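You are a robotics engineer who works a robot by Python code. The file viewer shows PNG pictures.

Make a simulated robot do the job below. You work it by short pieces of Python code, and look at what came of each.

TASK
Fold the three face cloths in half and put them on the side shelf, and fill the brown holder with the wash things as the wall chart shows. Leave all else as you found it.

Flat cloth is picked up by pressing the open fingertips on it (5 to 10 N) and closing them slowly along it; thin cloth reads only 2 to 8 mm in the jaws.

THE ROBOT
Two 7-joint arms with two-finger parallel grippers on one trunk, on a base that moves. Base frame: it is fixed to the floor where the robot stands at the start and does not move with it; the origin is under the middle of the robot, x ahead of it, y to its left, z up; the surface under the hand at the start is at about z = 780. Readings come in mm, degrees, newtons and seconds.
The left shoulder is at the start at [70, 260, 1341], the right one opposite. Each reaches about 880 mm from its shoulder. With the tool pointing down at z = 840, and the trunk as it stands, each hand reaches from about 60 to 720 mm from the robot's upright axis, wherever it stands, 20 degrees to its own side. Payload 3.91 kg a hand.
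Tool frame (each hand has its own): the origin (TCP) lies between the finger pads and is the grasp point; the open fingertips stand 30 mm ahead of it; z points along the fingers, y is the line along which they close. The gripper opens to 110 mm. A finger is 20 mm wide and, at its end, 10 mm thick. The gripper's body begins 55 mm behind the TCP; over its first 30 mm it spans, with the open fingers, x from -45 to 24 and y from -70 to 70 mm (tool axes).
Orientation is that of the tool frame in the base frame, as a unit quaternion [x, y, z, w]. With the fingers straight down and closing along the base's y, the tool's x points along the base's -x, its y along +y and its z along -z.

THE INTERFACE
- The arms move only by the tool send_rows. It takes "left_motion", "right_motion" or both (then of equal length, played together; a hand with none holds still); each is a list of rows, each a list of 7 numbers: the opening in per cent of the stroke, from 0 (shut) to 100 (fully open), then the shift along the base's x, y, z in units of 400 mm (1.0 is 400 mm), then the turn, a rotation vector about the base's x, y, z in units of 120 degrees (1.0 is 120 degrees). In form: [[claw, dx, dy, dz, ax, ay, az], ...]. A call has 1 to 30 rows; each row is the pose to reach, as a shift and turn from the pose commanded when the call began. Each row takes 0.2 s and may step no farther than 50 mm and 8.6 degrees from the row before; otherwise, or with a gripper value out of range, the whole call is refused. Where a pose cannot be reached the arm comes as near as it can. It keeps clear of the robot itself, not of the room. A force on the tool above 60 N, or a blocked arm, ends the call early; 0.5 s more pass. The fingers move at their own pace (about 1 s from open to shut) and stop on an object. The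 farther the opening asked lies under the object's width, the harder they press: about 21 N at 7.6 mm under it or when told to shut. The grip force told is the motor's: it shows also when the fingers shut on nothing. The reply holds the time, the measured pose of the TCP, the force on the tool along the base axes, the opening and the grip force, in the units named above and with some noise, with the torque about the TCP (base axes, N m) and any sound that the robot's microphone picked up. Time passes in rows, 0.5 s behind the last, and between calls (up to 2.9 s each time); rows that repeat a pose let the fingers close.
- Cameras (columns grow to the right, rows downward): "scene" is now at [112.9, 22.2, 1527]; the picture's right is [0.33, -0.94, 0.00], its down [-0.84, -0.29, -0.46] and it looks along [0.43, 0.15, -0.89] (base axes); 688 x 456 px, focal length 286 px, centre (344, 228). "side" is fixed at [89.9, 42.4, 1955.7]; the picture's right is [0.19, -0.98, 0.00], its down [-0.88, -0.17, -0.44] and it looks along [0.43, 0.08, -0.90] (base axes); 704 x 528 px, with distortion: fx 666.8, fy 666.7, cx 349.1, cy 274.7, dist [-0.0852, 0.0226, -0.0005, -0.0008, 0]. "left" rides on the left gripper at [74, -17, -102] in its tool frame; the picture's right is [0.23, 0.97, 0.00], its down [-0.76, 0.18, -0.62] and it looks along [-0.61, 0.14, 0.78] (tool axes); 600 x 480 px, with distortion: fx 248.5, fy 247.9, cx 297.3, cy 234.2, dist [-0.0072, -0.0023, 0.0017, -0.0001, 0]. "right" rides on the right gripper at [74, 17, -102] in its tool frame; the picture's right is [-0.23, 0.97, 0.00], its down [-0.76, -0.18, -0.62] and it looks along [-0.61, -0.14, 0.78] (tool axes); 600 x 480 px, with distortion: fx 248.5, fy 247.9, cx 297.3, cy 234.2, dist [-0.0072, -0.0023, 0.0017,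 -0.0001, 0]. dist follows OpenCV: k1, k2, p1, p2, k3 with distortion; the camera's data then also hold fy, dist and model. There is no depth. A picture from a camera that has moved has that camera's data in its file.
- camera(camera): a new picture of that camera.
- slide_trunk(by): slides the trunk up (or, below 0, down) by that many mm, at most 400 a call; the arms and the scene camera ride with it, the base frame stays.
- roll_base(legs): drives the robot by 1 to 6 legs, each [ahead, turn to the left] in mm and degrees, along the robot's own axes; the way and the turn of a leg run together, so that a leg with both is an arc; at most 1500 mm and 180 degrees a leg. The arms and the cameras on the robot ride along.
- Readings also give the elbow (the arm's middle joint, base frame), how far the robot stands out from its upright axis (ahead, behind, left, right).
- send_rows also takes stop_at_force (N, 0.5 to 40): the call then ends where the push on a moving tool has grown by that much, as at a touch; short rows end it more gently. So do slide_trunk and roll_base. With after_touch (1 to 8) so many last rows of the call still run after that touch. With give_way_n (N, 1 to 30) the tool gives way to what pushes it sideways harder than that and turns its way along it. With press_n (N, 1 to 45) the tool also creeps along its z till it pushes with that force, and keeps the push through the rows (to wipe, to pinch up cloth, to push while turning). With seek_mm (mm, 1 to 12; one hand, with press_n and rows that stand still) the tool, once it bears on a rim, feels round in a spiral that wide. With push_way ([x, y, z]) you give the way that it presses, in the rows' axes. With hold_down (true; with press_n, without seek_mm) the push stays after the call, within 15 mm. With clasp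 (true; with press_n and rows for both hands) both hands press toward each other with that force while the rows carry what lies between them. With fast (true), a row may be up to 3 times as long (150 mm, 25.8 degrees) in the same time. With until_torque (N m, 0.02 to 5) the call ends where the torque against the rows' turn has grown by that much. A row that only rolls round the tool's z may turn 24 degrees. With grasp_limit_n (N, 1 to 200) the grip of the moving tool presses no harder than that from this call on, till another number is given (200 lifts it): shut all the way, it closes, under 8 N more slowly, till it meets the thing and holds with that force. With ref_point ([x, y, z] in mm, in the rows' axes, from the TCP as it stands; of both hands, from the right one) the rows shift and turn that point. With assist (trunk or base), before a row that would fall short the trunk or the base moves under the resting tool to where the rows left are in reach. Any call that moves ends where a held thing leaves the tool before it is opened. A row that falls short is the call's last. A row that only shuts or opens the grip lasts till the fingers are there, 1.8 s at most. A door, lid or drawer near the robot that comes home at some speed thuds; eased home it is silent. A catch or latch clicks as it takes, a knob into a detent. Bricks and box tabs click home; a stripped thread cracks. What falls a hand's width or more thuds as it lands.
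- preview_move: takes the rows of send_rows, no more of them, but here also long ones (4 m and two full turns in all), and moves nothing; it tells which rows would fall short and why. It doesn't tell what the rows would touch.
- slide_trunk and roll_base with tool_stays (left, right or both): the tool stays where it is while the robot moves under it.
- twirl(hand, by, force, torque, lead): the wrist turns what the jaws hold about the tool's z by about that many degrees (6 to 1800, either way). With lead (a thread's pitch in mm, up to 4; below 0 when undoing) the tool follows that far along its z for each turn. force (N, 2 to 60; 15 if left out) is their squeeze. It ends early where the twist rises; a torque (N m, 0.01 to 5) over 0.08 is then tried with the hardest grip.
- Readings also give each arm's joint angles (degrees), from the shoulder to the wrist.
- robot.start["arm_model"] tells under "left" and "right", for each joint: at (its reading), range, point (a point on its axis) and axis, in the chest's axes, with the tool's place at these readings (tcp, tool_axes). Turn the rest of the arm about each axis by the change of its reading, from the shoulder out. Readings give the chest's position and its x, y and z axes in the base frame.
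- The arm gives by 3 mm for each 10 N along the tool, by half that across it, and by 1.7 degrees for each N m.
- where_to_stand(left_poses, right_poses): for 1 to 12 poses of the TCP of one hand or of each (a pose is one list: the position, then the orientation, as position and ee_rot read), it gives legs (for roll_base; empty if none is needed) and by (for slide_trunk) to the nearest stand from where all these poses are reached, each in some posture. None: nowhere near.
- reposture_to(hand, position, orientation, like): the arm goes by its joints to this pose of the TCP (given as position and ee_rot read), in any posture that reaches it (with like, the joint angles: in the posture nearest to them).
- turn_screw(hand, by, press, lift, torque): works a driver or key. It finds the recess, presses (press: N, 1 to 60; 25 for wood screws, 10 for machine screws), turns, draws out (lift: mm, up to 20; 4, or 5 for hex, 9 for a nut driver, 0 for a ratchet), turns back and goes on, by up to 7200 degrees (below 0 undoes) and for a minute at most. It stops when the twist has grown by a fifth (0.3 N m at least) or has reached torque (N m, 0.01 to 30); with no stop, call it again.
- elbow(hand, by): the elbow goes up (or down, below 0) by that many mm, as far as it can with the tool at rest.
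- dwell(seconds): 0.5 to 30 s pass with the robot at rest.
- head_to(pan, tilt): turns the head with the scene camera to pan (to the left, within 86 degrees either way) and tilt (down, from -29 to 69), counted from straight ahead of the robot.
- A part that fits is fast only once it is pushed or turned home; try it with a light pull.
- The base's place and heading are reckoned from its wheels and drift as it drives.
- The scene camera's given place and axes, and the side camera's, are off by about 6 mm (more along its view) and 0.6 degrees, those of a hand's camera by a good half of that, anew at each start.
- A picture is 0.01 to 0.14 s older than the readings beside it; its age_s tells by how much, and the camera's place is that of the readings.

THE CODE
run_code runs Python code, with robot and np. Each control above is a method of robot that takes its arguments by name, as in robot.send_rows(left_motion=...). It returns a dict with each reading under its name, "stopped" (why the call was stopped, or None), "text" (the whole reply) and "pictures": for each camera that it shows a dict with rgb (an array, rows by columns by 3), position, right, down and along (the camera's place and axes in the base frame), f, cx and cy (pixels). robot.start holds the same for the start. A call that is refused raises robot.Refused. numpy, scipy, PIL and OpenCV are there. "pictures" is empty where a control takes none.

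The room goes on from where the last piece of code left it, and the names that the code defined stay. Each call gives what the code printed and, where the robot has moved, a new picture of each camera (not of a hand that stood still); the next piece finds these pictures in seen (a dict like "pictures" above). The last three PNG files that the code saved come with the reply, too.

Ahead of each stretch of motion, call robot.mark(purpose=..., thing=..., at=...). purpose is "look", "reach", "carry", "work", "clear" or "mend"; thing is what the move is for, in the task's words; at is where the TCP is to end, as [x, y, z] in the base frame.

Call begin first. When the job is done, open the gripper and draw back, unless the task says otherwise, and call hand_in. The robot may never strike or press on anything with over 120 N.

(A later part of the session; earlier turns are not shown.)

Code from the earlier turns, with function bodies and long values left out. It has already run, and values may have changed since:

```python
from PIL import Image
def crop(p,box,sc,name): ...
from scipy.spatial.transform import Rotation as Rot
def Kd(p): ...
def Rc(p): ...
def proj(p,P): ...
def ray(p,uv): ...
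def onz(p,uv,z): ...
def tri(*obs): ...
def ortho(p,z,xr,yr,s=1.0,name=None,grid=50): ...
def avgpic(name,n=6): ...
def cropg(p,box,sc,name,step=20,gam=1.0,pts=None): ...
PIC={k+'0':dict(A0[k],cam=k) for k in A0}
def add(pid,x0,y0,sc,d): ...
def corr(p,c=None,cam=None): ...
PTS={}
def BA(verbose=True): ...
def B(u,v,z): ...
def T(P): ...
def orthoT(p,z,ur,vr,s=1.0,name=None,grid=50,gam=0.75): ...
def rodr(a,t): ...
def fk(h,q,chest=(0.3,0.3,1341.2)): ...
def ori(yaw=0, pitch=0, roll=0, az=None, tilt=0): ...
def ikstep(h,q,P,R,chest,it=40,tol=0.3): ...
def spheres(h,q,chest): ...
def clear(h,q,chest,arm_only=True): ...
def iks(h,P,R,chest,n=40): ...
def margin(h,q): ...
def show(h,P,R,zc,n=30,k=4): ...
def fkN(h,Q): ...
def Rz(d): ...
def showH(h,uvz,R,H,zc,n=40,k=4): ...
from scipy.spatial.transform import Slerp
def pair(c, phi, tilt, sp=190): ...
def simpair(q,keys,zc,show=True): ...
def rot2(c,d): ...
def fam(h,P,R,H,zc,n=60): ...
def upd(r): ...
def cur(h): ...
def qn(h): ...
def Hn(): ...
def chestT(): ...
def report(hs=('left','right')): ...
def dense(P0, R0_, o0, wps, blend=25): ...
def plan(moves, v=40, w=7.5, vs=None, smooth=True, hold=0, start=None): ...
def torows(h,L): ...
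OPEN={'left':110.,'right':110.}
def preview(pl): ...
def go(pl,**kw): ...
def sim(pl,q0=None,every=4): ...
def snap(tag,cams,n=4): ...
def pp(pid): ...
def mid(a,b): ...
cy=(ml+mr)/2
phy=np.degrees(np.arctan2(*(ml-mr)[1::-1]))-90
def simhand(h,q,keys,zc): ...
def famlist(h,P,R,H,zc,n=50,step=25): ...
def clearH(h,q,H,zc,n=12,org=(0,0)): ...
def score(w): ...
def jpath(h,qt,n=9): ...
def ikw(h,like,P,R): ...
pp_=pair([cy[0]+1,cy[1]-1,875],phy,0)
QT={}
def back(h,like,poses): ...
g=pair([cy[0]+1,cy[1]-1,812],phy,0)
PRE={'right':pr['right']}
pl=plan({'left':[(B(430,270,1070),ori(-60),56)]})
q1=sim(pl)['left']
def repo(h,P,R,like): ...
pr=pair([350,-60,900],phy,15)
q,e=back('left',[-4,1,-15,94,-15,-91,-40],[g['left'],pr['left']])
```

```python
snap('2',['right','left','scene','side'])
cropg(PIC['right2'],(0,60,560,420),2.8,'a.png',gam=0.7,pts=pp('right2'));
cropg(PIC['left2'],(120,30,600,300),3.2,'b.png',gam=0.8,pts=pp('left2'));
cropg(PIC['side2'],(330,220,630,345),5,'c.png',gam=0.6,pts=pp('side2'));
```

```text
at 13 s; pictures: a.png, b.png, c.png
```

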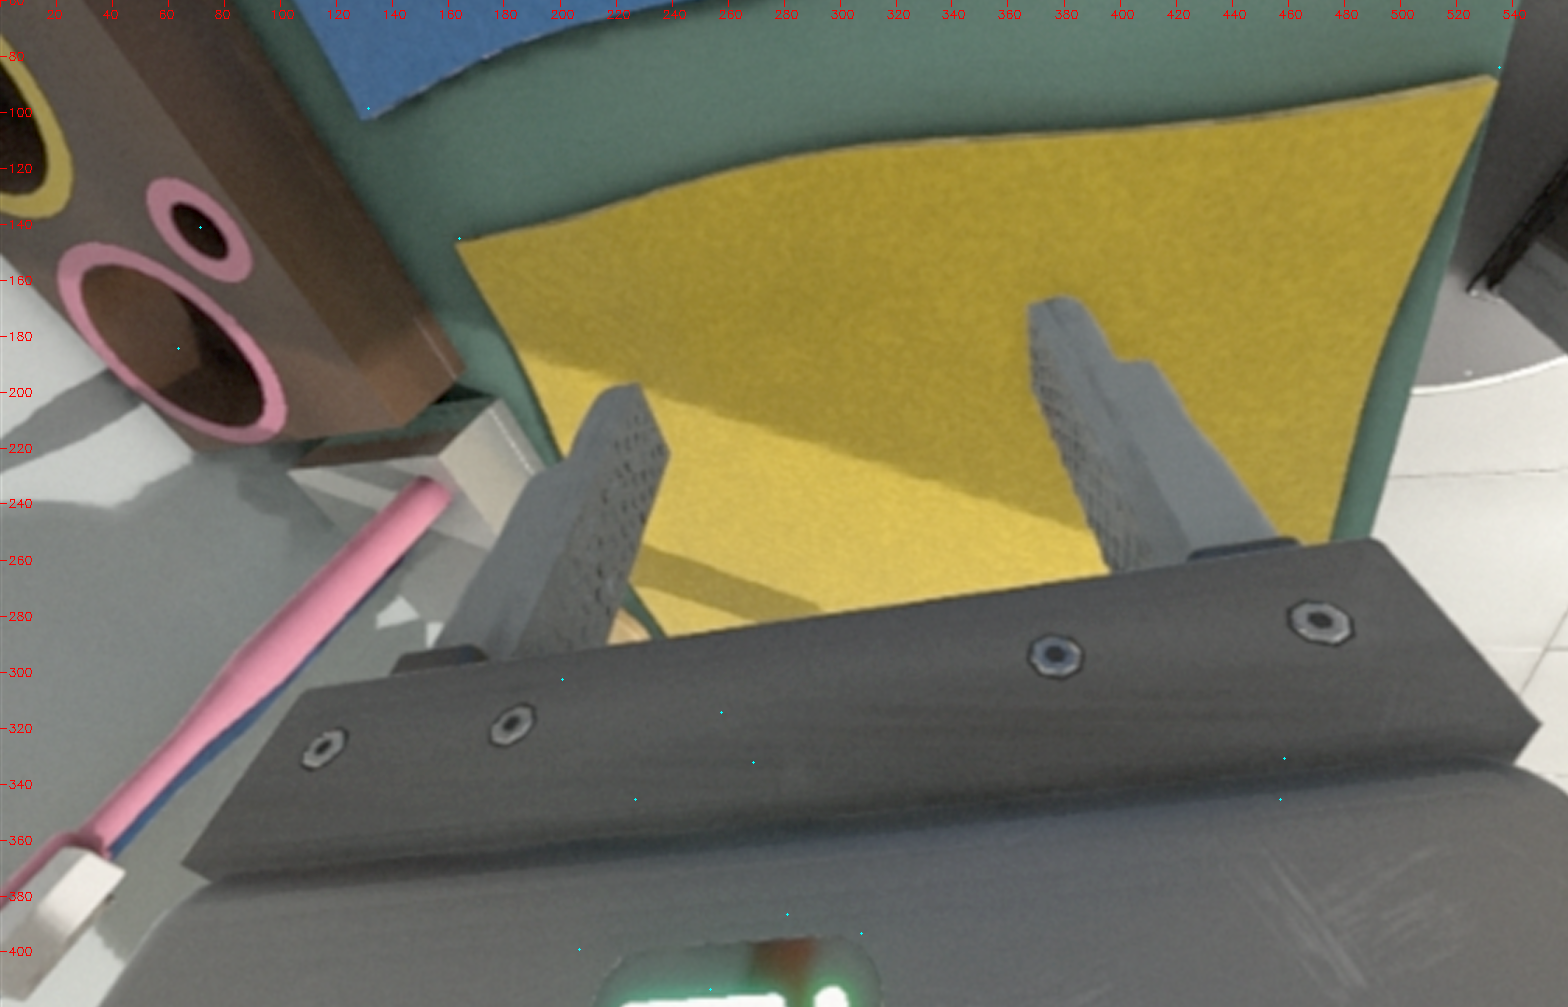

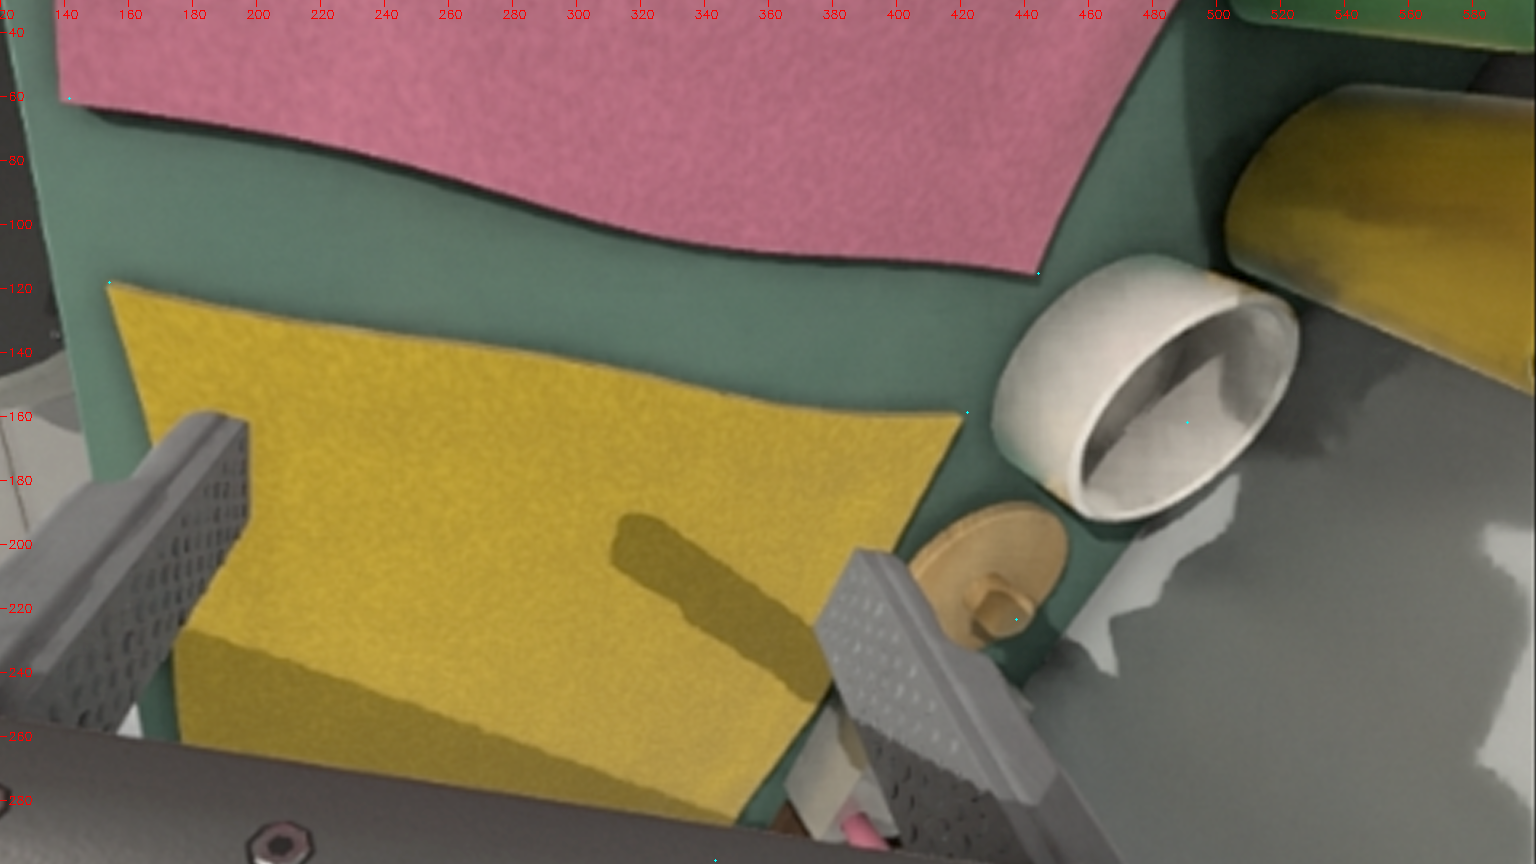

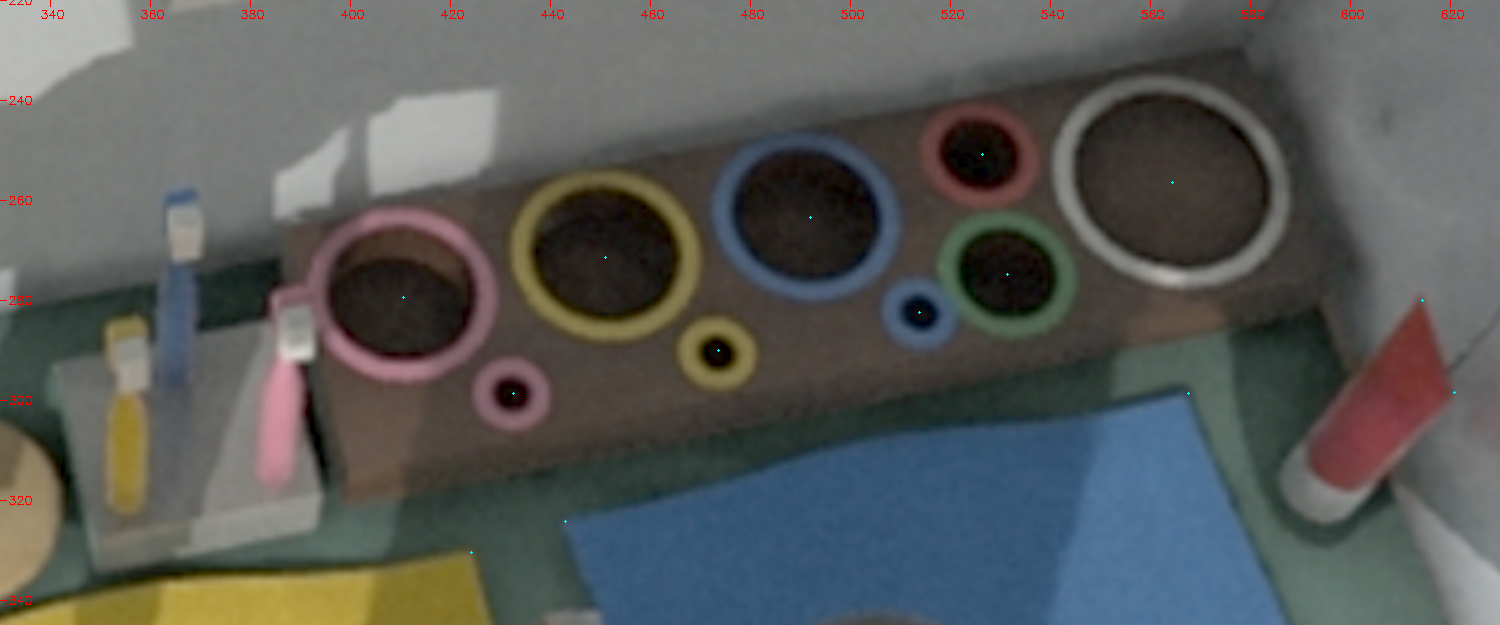

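```python
add('right2',0,60,2.8,dict(yTR=(456,245),bTL=(361,121),yBR=(1496,82),rps=(200,230)))
add('left2',120,30,3.2,dict(pBR=(59,101),pTR=(1037,275),yBL=(108,286),yTL=(963,418),dish=(1184,412)))
add('side2',330,220,5,dict(rp=(401,294),rps=(511,394),ry=(605,255),rys=(716,353),rb=(806,216),rbs=(919,313),rg=(1006,274),rr=(978,154),rw=(1171,181),bTL=(566,521)))
BA()
ml,mr=mid('yTL','yBL'),mid('yTR','yBR');cy=(ml+mr)/2;phy=np.degrees(np.arctan2(*(ml-mr)[1::-1]))-90;print(cy,phy)
OPEN['right']=80
def pairw(c,phi,tilt,o,sp=190):
    p=pair(c,phi,tilt,sp);return {h:(p[h][0],p[h][1],o) for h in p}
def plan2(keys,**kw): return plan({h:[k[h] for k in keys] for h in('left','right')},**kw)
c=[cy[0]+1,cy[1]-1]
pl=plan2([pairw(c+[840],phy,0,58),pairw(c+[817],phy,0,58)],vs=[25,12]);sim(pl);preview(pl)
go(pl)
def still(os,hs=('left','right')): return {h+'_motion':[[o/1.1,0,0,0,0,0,0] for o in os] for h in hs}
r=upd(robot.send_rows(**still([58]*5),press_n=7));print(r['text']);report()
```

```text
scene [ 1.05  2.01 -4.54 -0.03 -0.33  0.38]
side [-1.31  0.36  2.35 -0.18  0.39  0.14]
left [ 1.62  1.08  2.92 -0.12 -0.13 -0.02]
right [ 0.06 -1.53 -0.92  0.18  0.32  0.66]
rms 0.4424596617785507 [('right0', 'dish', array([0.2, 1.3])), ('scene0', 'bBR', array([0.5, 1.1])), ('side0', 'dish', array([-0.9,  0.8]))]
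[397.6 -89.1 784.3] -1.8522458615886563
sim left 7 rows; end [ -4.   1. -16.  96. -10. -92. -44.] min wall,tab,body,err,marg [198. 114.  86.   0.  18.] elbT [ 167.  208. 1026.]
sim right 7 rows; end [ 25.  -4. -36.  61. -64. -77. -13.] min wall,tab,body,err,marg [196. 114.  60.   0.  12.] elbT [ 150. -295. 1076.]
preview: every row is in reach
{"left joints allow a turn about the tool's z of": [180.0, -280.0], "right joints allow a turn about the tool's z of": [110.0, -240.0]}
clock: 15.8
left_position: [368.9, 160.5, 813.8]
left_ee_rot: [0.566, 0.824, 0.0, -0.001]
left_wrist_force: [-0.8, 1.1, 6.7]
left_mean force: [-0.5, 0.61, 4.02]
left_wrist_torque: [0.03, -0.01, -0.01]
left_opening: 57.8
left_gripper_force: 0.0
left_joint angles: [-3.6, 0.8, -15.6, 95.1, -10.6, -91.5, -42.8]
left_elbow: [76.0, 257.0, 1027.0]
right_position: [436.7, -18.1, 814.2]
right_ee_rot: [0.823, -0.569, -0.001, -0.001]
right_wrist_force: [-1.1, -1.1, 7.1]
right_mean force: [-0.56, -0.72, 4.4]
right_wrist_torque: [-0.02, 0.0, -0.01]
right_opening: 57.0
right_gripper_force: 0.1
right_joint angles: [24.9, -4.3, -35.8, 60.8, -61.0, -77.3, -15.7]
right_elbow: [251.0, -214.0, 1076.0]
left joints allow a turn about the tool's z of: [190.0, -290.0]
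right joints allow a turn about the tool's z of: [100.0, -240.0]
trunk travel left (down, up): [-916.0, 24.0]
robot x, y, heading: [-1.8, -0.2, 0.0]
stands out: [500.0, 280.0, 320.0, 320.0]
chest position: [-1.4, -0.2, 1406.4]
chest axes: [[1.0, 0.0, 0.0011], [0.0, 1.0, 0.0001], [-0.0011, -0.0001, 1.0]]
head pan, tilt: [19.2, 62.6]
stopped None base [-1.8, -0.2, 0.0] chest [-1.4, -0.2, 1406.4] out [500.0, 280.0, 320.0, 320.0]
left T [402.3   5.  813.8] z [-0.001  0.002 -1.   ] x [0.031 1.    0.002] open 57.8 gf 0.0 F [-0.3  1.3  6.7] 
    q [ -4.   1. -16.  95. -11. -92. -43.] elbT [ 170.  207. 1027.]
right T [ 395.6 -185.9  814.2] z [ 0.001  0.003 -1.   ] x [-0.037 -0.999 -0.003] open 57.0 gf 0.1 F [-1.4 -0.6  7.1] 
    q [ 25.  -4. -36.  61. -61. -77. -16.] elbT [ 148. -295. 1076.]
at 16 s; pictures: scene, right, left, side
```

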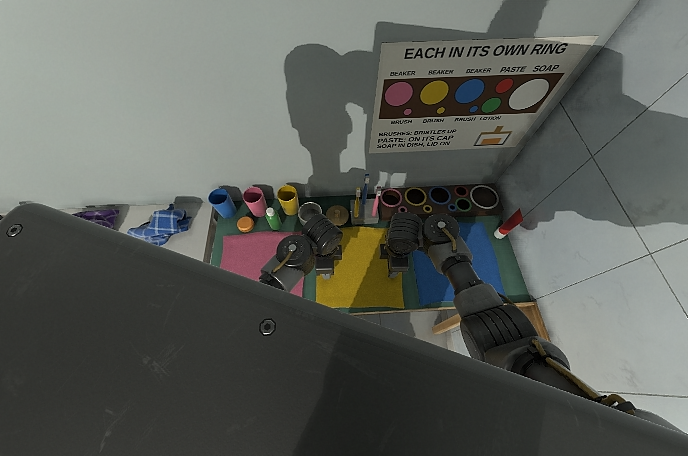

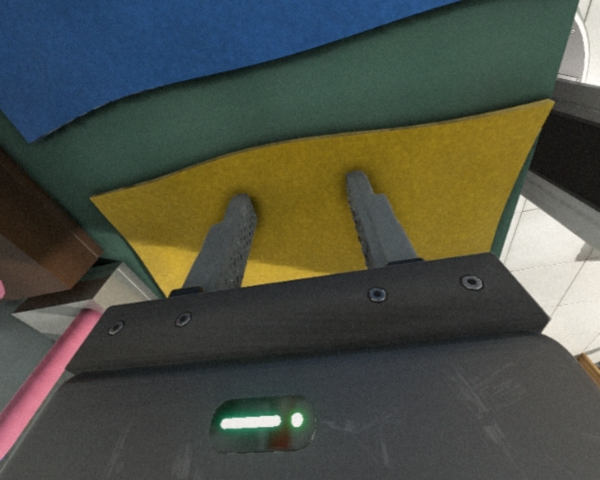

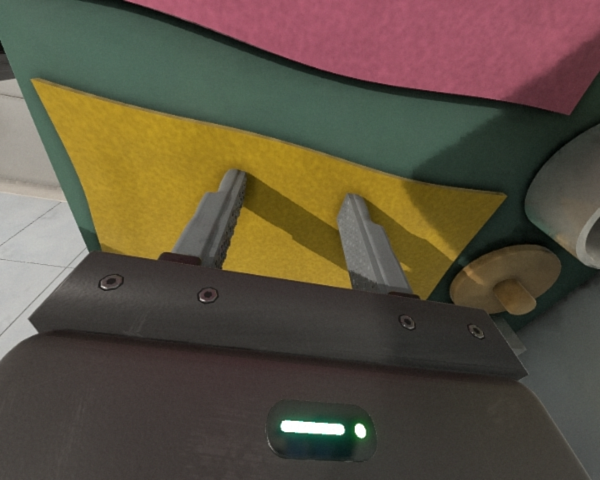

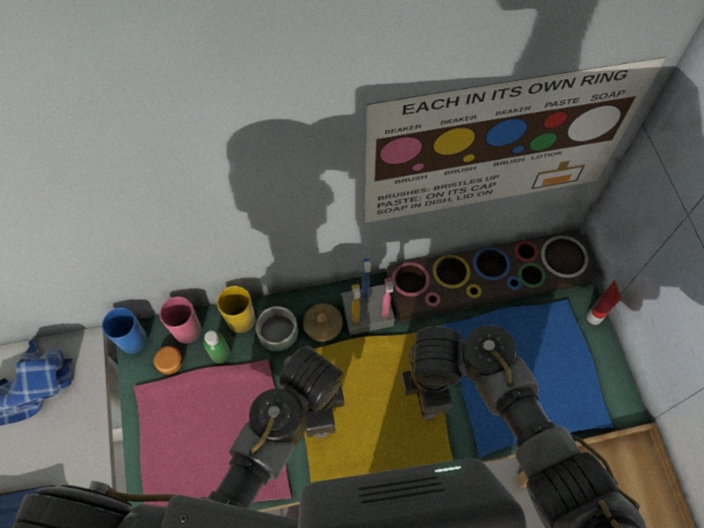

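```python
robot.mark(purpose='work',thing='yellow face cloth',at=list(cur('right')[0]))
r=upd(robot.send_rows(**still([52,46,40,34,28,22,15,0,0,0]),press_n=7));OPEN.update(left=0,right=0);report()
```

```text
stopped stopped in row 4 (left hand): the held thing left the tool; the commanded pose is now the measured one base [-1.8, -0.2, 0.0] chest [-0.2, -0.0, 1406.2] out [500.0, 280.0, 320.0, 320.0]
left T [403.    4.4 814.5] z [-0.001  0.002 -1.   ] x [0.03  1.    0.002] open 32.8 gf 0.2 F [-1.4  0.   2.4] 
    q [ -4.   1. -16.  95. -11. -92. -43.] elbT [ 170.  207. 1027.]
right T [ 396.2 -185.4  814.8] z [ 0.001 -0.002 -1.   ] x [-0.037 -0.999  0.002] open 32.9 gf 1.1 F [-1.4  0.5  2.5] 
    q [ 25.  -4. -36.  61. -61. -78. -16.] elbT [ 148. -293. 1075.]
at 18 s; pictures: scene, right, left, side
```

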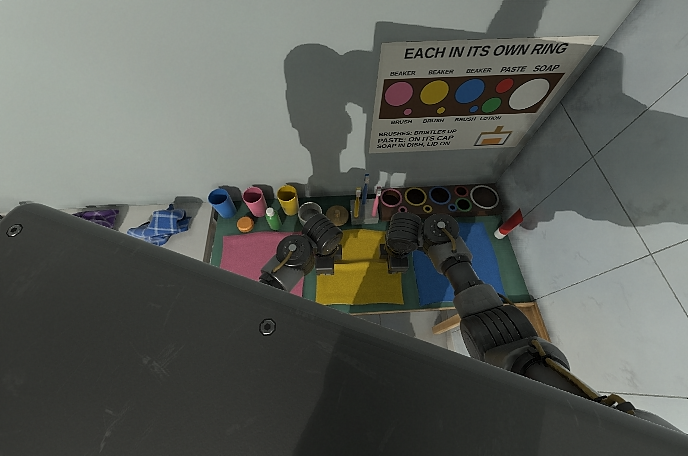

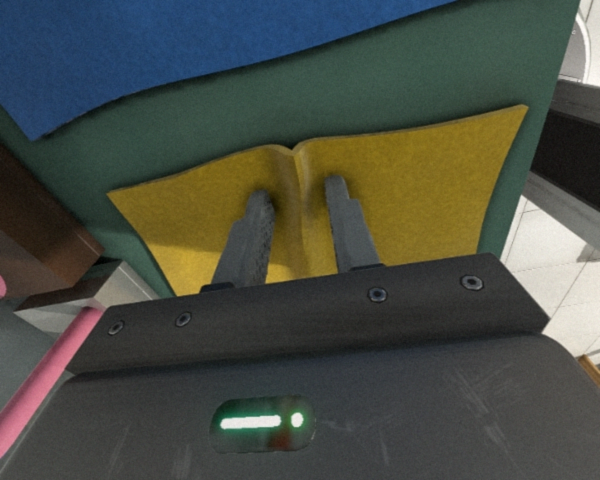

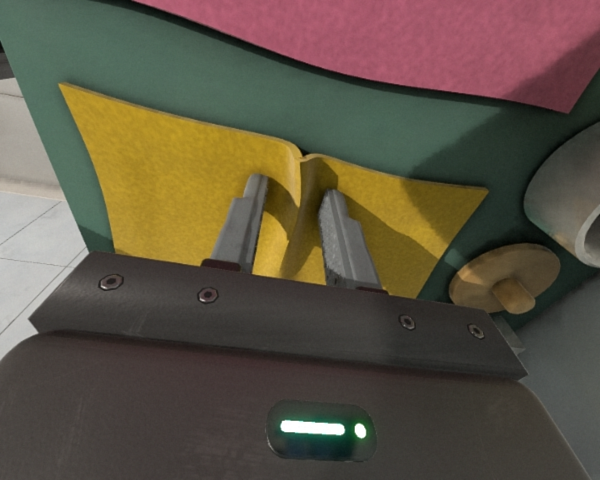

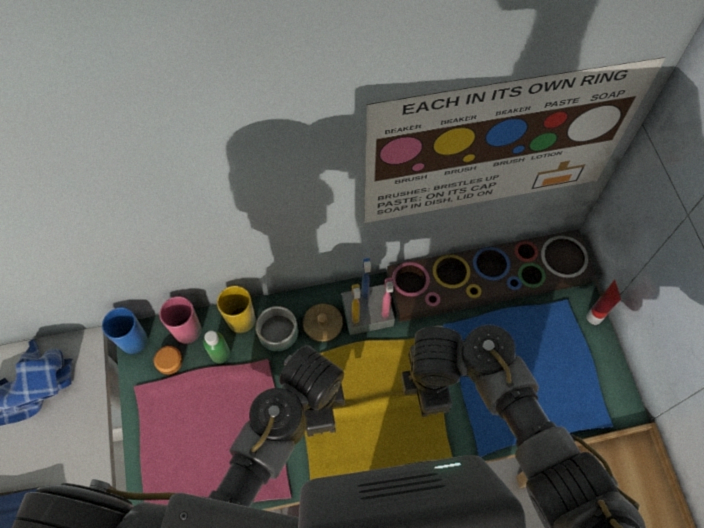

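```python
snap('t',['right','left','side'])
cropg(PIC['rightt'],(200,110,400,290),5,'a.png',gam=0.6);
cropg(PIC['leftt'],(200,110,400,300),5,'b.png',gam=0.7);
cropg(PIC['sidet'],(280,320,480,490),5,'c.png',gam=0.7);
```

```text
at 18 s; pictures: a.png, b.png, c.png
```

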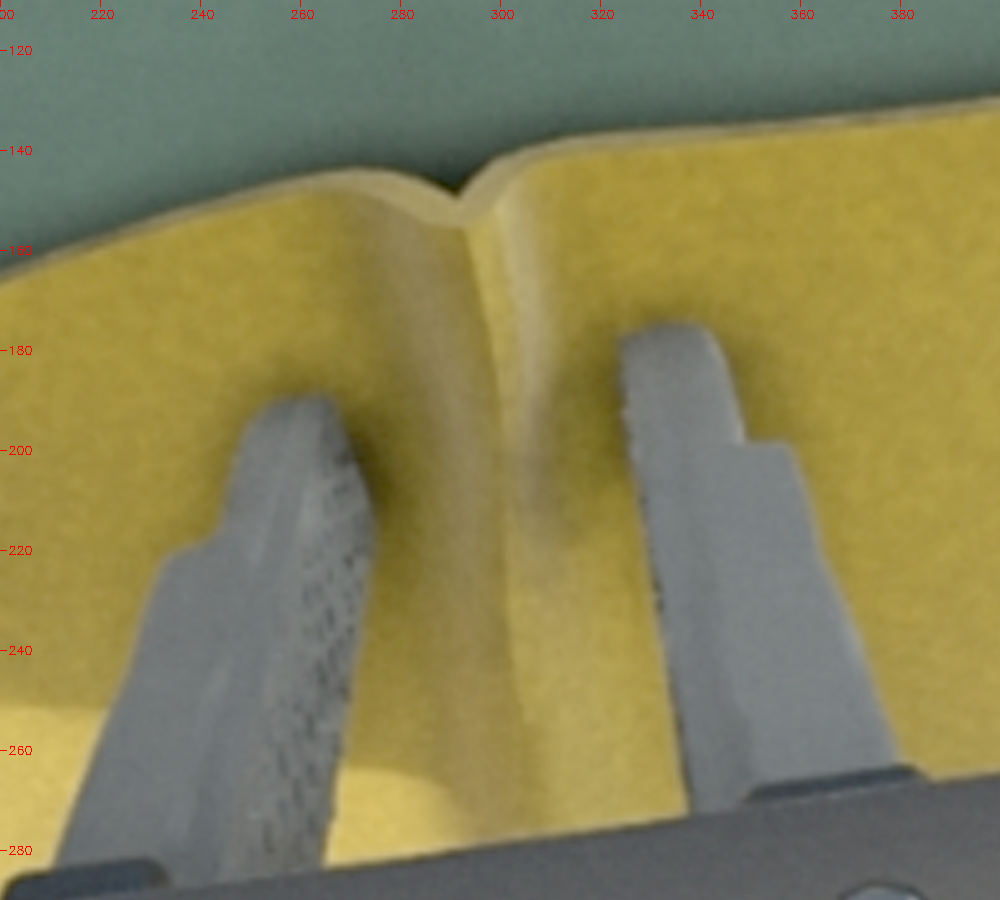

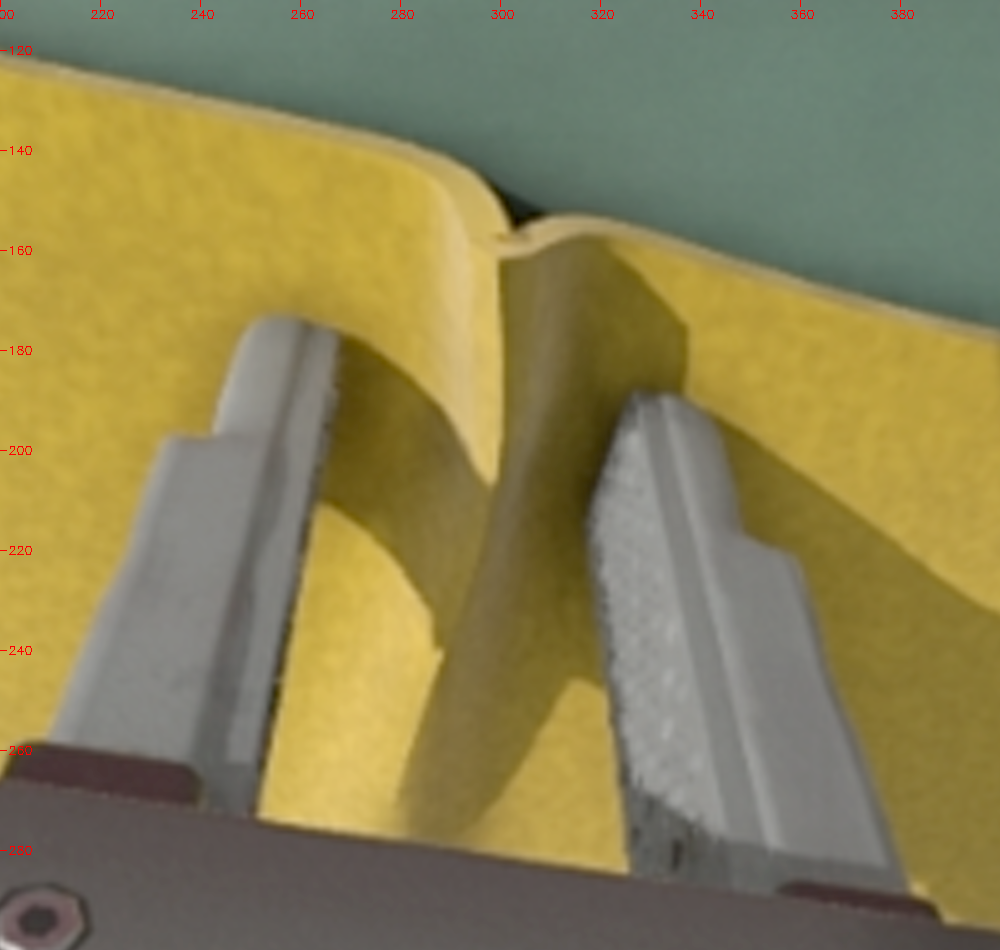

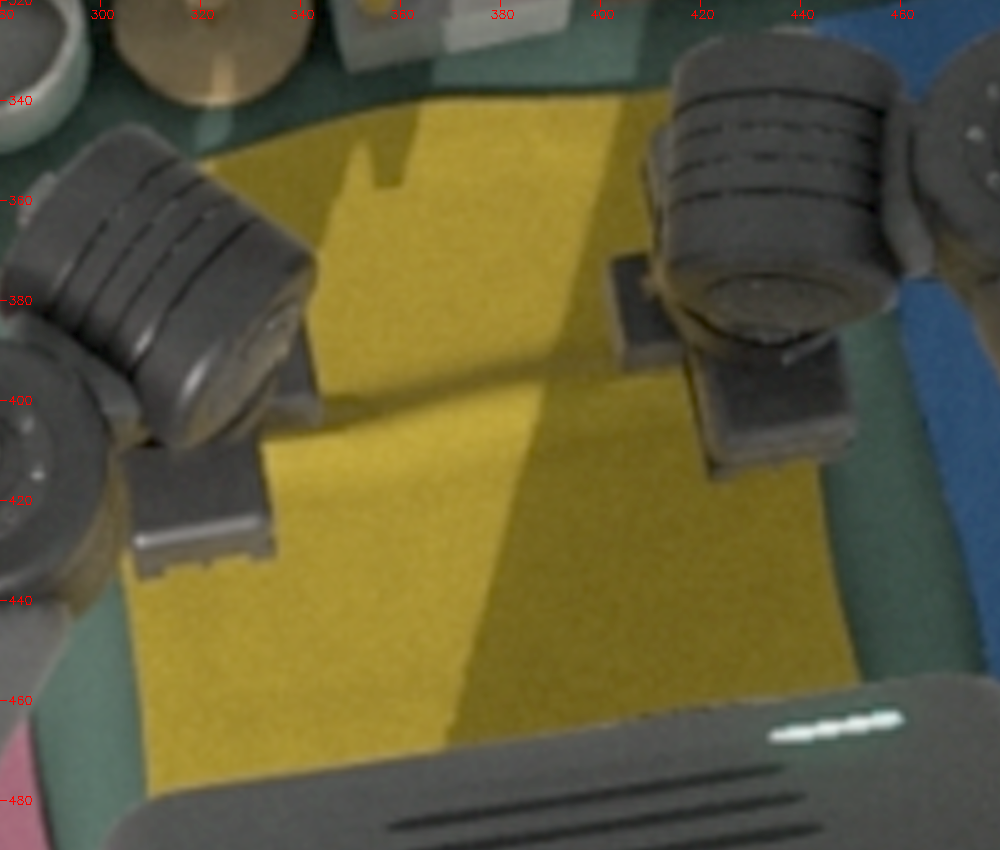

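```python
r=upd(robot.send_rows(**still([33,33,26,19,0,0]),press_n=6));report()
```

```text
stopped None base [-1.8, -0.2, 0.0] chest [-1.1, -0.5, 1406.3] out [500.0, 280.0, 320.0, 320.0]
left T [403.3   4.  813.6] z [ 0.006 -0.006 -1.   ] x [ 0.03   1.    -0.005] open 4.6 gf 21.0 F [-0.5 -1.2  6.3] 
    q [ -4.   1. -15.  95. -11. -91. -43.] elbT [ 169.  207. 1027.]
right T [ 396.5 -184.9  814.2] z [ 0.001 -0.002 -1.   ] x [-0.04  -0.999  0.002] open 4.6 gf 21.1 F [-1.5  0.1  5.5] 
    q [ 25.  -4. -36.  61. -61. -77. -16.] elbT [ 149. -294. 1076.]
at 20 s; pictures: scene, right, left, side
```

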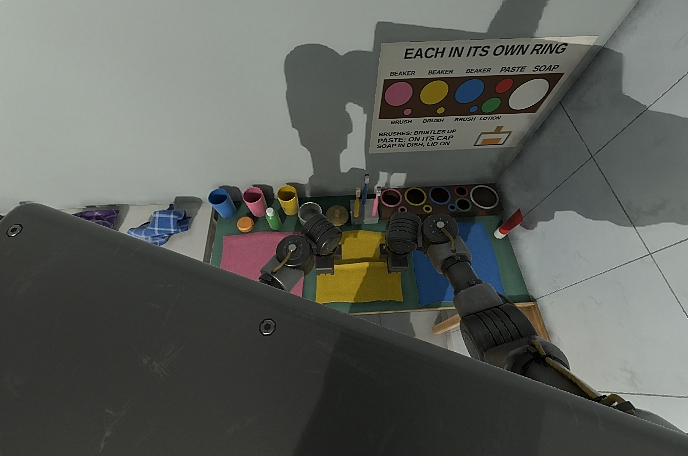

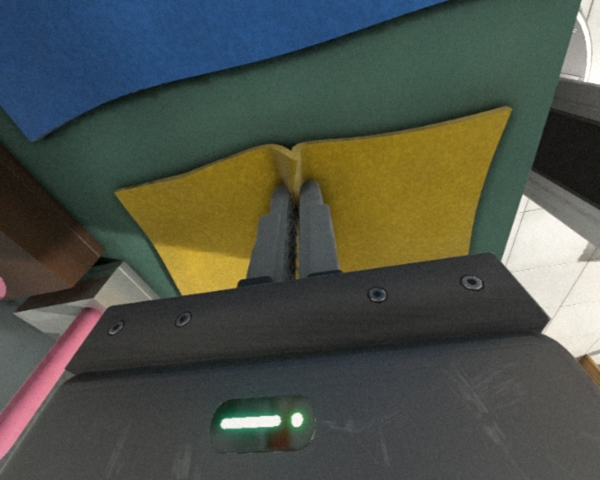

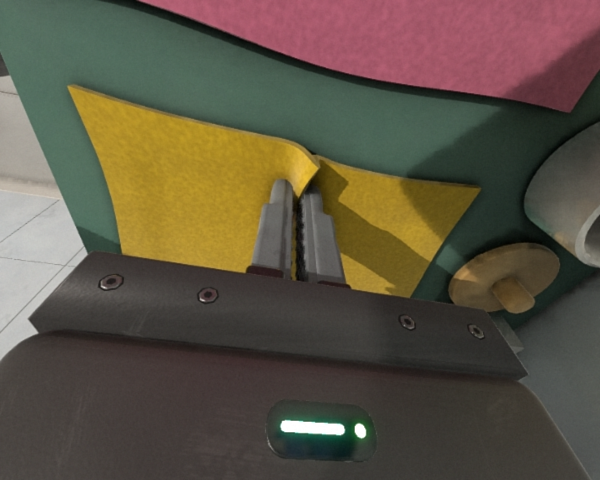

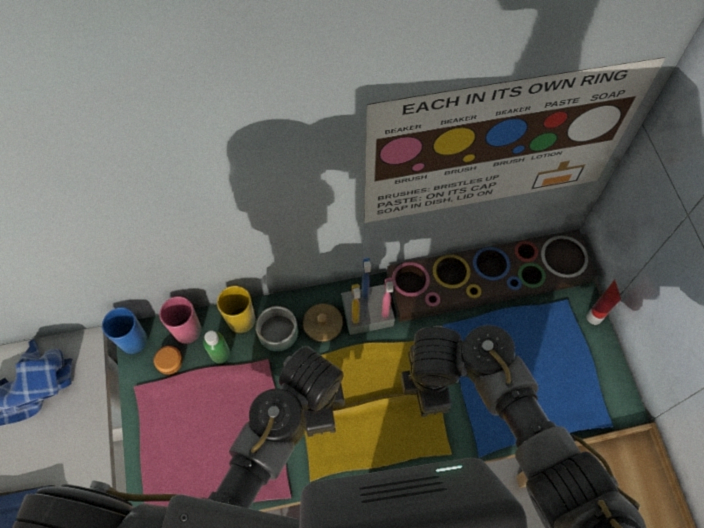

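```python
def tipk(c,phi,tilt,H):
    a=np.radians(phi);t=np.radians(tilt)
    return [c[0]-30*np.sin(t)*np.cos(a),c[1]-30*np.sin(t)*np.sin(a),c[2]+30*np.cos(t),phi,tilt,H]
zc=1406
for Hs,Hb in((-56,-56),(-60,-52),(-66,-48),(-72,-48)):
    c1=list(Rz(-22.8)@[480,-20,920])
    keys=[tipk([399,-90,784],-2,0,-22.8),tipk([402,-90,880],-2,22,-22.8),tipk(c1,-32,33,-22.8),tipk(rot2(c1,Hs+22.8),-32+Hs+22.8,33,Hs),tipk([115,-540,915],-90,35,Hs),tipk([115,-450,795],-90,38,Hs),tipk([115,-420,860],-90,35,Hs),
      tipk(rot2([115,-420,860],Hb-Hs),-90+Hb-Hs,35,Hb),tipk([398,-381,850],-90,12,Hb),tipk([398,-381,784],-90,0,Hb)]
    print(Hs,Hb)
    for h in('left','right'):
        qs,w=simhand(h,qn(h),keys[:7],zc);qs2,w2=simhand(h,qs[-1],keys[6:],zc)
        print('  ',h,w.round(),qs[3].round(),qs[4].round(),'| blue',w2.round(),qs2[-1].round())
```

```text
-56 -56
   left [90. 87. 85.  1. 18.] [ 36.  -5. -58.  71. -24. -60. -38.] [ 28.   5. -77.  71.  -1. -46. -41.] | blue [ 55. 111. 108.   0.  16.] [ 48.   4. -39.  22. -51. -49. -55.]
   right [54. 87. 68.  1. 14.] [ 10.  30. -35. 115. -40. -94.  22.] [ 34.  29. -96.  98. -39. -89.  72.] | blue [108. 111.  54.   0.  10.] [ 30. -13. -36.  45. -32. -75.  12.]
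-60 -52
   left [90. 87. 91.  1. 19.] [ 34.  -1. -55.  76. -24. -62. -36.] [ 27.   9. -76.  75.   1. -48. -40.] | blue [ 59. 111. 119.   0.   5.] [ 52.  -4. -32.   7. -37. -50. -74.]
   right [64. 87. 68.  1. 15.] [ 14.  27. -39. 112. -42. -94.  22.] [ 37.  26. -98.  96. -35. -88.  67.] | blue [ 85. 111.  55.   0.  13.] [ 27. -10. -31.  53. -31. -79.  11.]
-66 -48
   left [ 90.  87. 103.   1.  19.] [ 31.   5. -51.  83. -24. -65. -35.] [ 25.  14. -75.  80.   4. -50. -38.] | blue [ 65. 111. 120.   1.   8.] [  49.  -11.  -11.   10.   -2.  -60. -115.]
   right [74. 87. 68.  1. 18.] [ 21.  23. -45. 107. -44. -92.  22.] [  40.   22. -102.   93.  -30.  -85.   59.] | blue [ 69. 111.  57.   0.  15.] [ 23.  -8. -27.  59. -28. -82.   8.]
-72 -48
   left [ 90.  87. 103.   1.  19.] [ 27.  10. -47.  89. -24. -68. -33.] [ 23.  19. -74.  85.   9. -52. -37.] | blue [ 66. 111. 122.   1.   8.] [  49.  -11.  -11.   10.   -2.  -60. -115.]
   right [75. 87. 68.  1. 18.] [ 26.  19. -51. 102. -45. -90.  23.] [  42.   17. -104.   90.  -25.  -82.   52.] | blue [ 70. 111.  56.   0.  15.] [ 23.  -8. -27.  60. -27. -82.   7.]
at 20 s; pictures: none, as the robot has not moved
```

```python
def tipw(c,phi,tilt,o,sp=189):
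    k=tipk(c,phi,tilt,0);return pairw(k[:3],phi,tilt,o,sp)
c1=list(Rz(-22.8)@[480,-20,922])
pl=plan2([tipw([400,-90,800],-2,2,0),tipw([402,-90,880],-2,22,0),tipw([405,-100,912],-5,28,0),tipw(c1,-32,33,0)],vs=[10,16,20,28],w=5)
sim(pl);preview(pl)
robot.mark(purpose='work',thing='yellow face cloth',at=list(pl['right'][-1][0]))
go(pl);report()
```

```text
sim left 15 rows; end [ 19.  17. -50. 107. -23. -81. -23.] min wall,tab,body,err,marg [200. 115.  88.   0.  17.] elbT [ 329.  238. 1065.]
sim right 15 rows; end [ 19.  16. -47. 110. -49. -94.  16.] min wall,tab,body,err,marg [101. 115.  65.   0.  17.] elbT [  58. -398. 1063.]
preview: every row is in reach
{"left joints allow a turn about the tool's z of": [270.0, -210.0], "right joints allow a turn about the tool's z of": [230.0, -200.0]}
stopped None base [-1.8, -0.2, 0.0] chest [0.0, -0.0, 1406.3] out [510.0, 280.0, 420.0, 430.0]
left T [ 470.4 -115.7  945.1] z [ 0.46  -0.278 -0.843] x [0.524 0.852 0.005] open 4.5 gf 20.4 F [-0.4 -0.3  0.1] 
    q [ 20.  17. -50. 106. -24. -82. -22.] elbT [ 330.  236. 1065.]
right T [ 370.3 -276.6  944.9] z [ 0.463 -0.293 -0.836] x [-0.53  -0.848  0.004] open 4.3 gf 21.4 F [ 0.3  1.  -0.5] 
    q [ 20.  18. -50. 110. -46. -93.  16.] elbT [  60. -408. 1067.]
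at 24 s; pictures: scene, right, left, side
```

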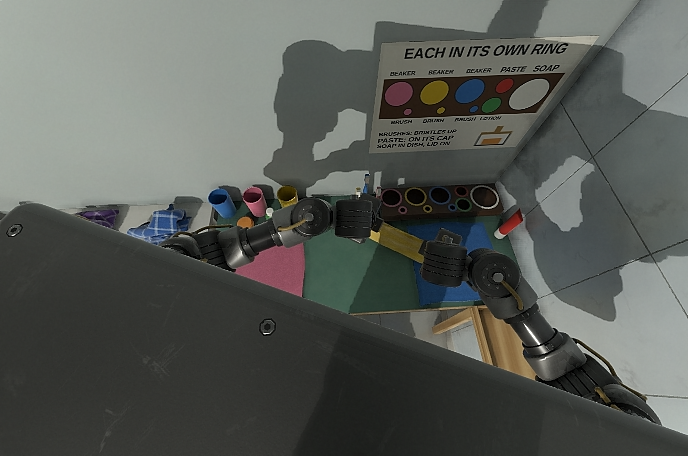

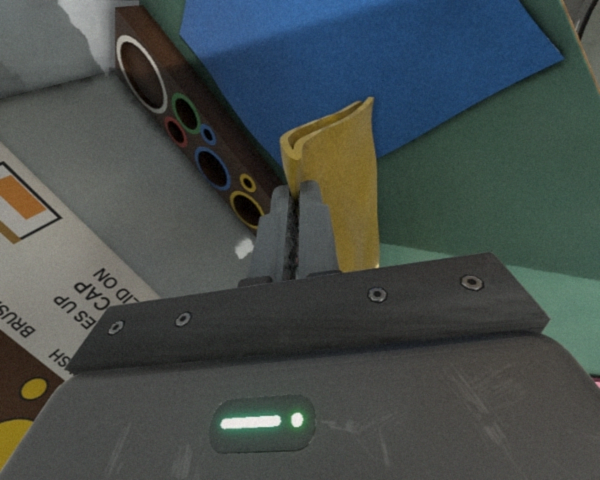

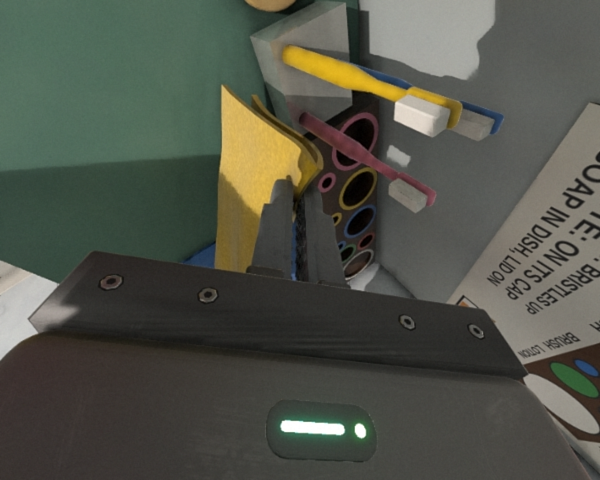

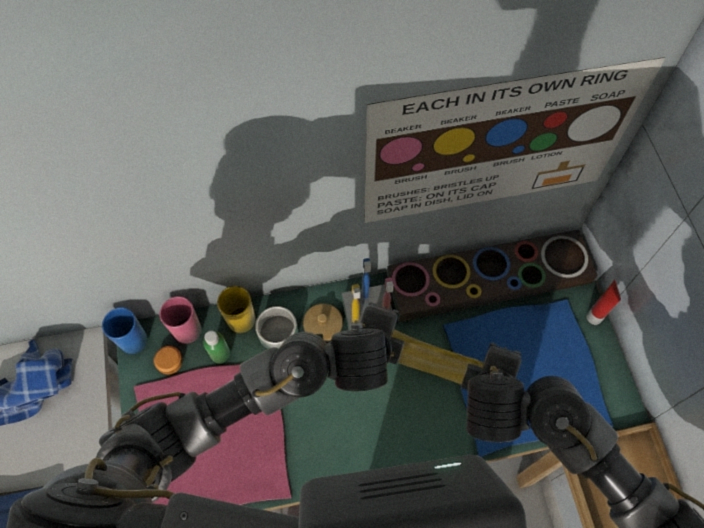

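```python
snap('3',['right','left'])
robot.mark(purpose='carry',thing='yellow face cloth',at=list(B(20,-430,815)))
r=upd(robot.roll_base(legs=[[0,-34.5]]));report()
```

```text
stopped None base [0.1, -0.2, -35.1] chest [0.8, 0.6, 1406.3] out [510.0, 280.0, 420.0, 430.0]
left T [ 320.6 -364.   944.3] z [ 0.22  -0.498 -0.839] x [0.92  0.393 0.007] open 4.5 gf 20.9 F [-0.4 -0.1  0. ] 
    q [ 20.  17. -52. 106. -24. -81. -21.] elbT [ 412.    4. 1068.]
right T [ 146.4 -438.2  944.7] z [ 0.216 -0.502 -0.837] x [-0.919 -0.394 -0.002] open 4.3 gf 21.2 F [ 0.6  0.5 -0.4] 
    q [ 20.  18. -50. 110. -46. -93.  15.] elbT [-185. -367. 1067.]
at 28 s; pictures: scene, right, left, side
```

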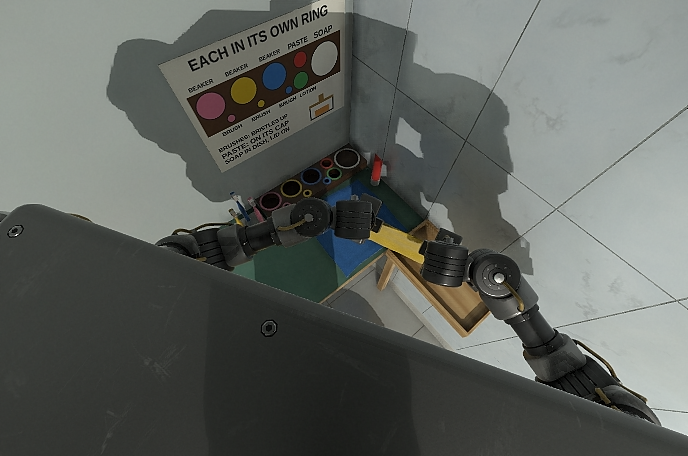

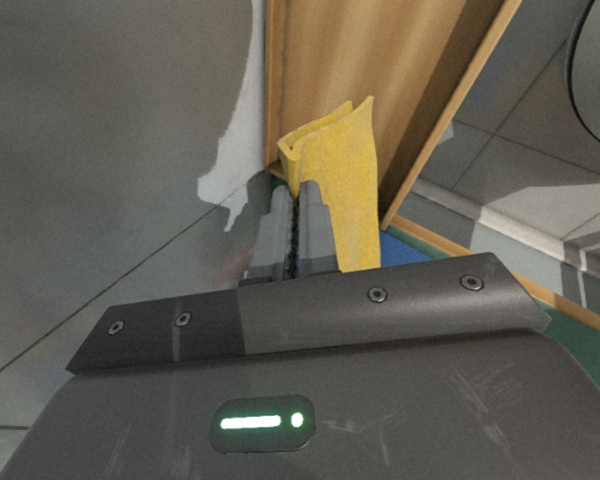

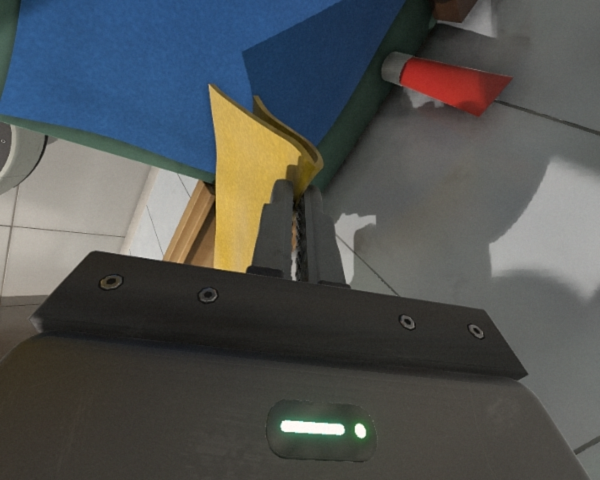

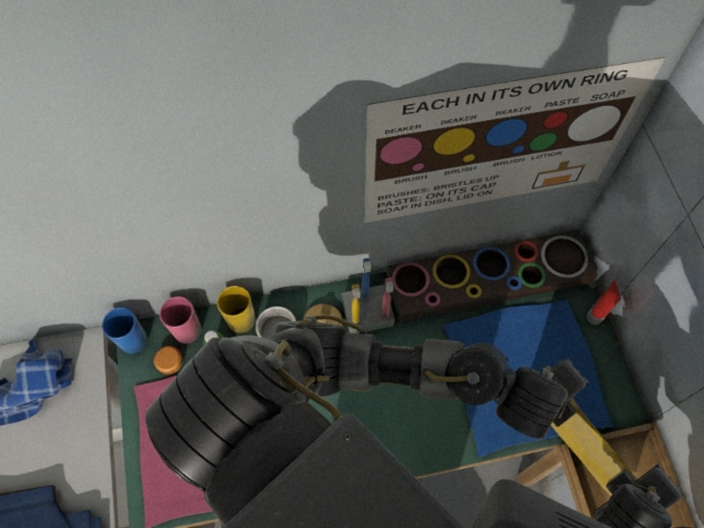

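```python
snap('4',['right','left','scene'])
orthoT(corr(PIC['scene4']),799,(-150,450),(-650,-200),2,'a.png');
cropg(PIC['scene4'],(220,135,400,260),7,'b.png',gam=0.6,pts=pp('scene4'),step=10);
def shelfpts(zs=(780,799),us=(250,-50),vs=(-405,-565)):
    L=[]
    for z in zs:
        for v in vs: L+=[B(u,v,z) for u in np.linspace(us[0],us[1],40)]
        for u in us: L+=[B(u,v,z) for v in np.linspace(vs[0],vs[1],25)]
    return L
a=cropg(PIC['right4'],(200,0,540,260),3,None,gam=0.7,pts=proj(corr(PIC['right4']),shelfpts()))
b=cropg(PIC['left4'],(0,0,540,260),3,None,gam=0.7,pts=proj(corr(PIC['left4']),shelfpts()+list(PTS.values())))
im=np.zeros((a.shape[0]*2,b.shape[1],3),np.uint8);im[:a.shape[0],:a.shape[1]]=a;im[a.shape[0]:]=b;Image.fromarray(im).save('c.png')
```

```text
at 29 s; pictures: a.png, b.png, c.png
```

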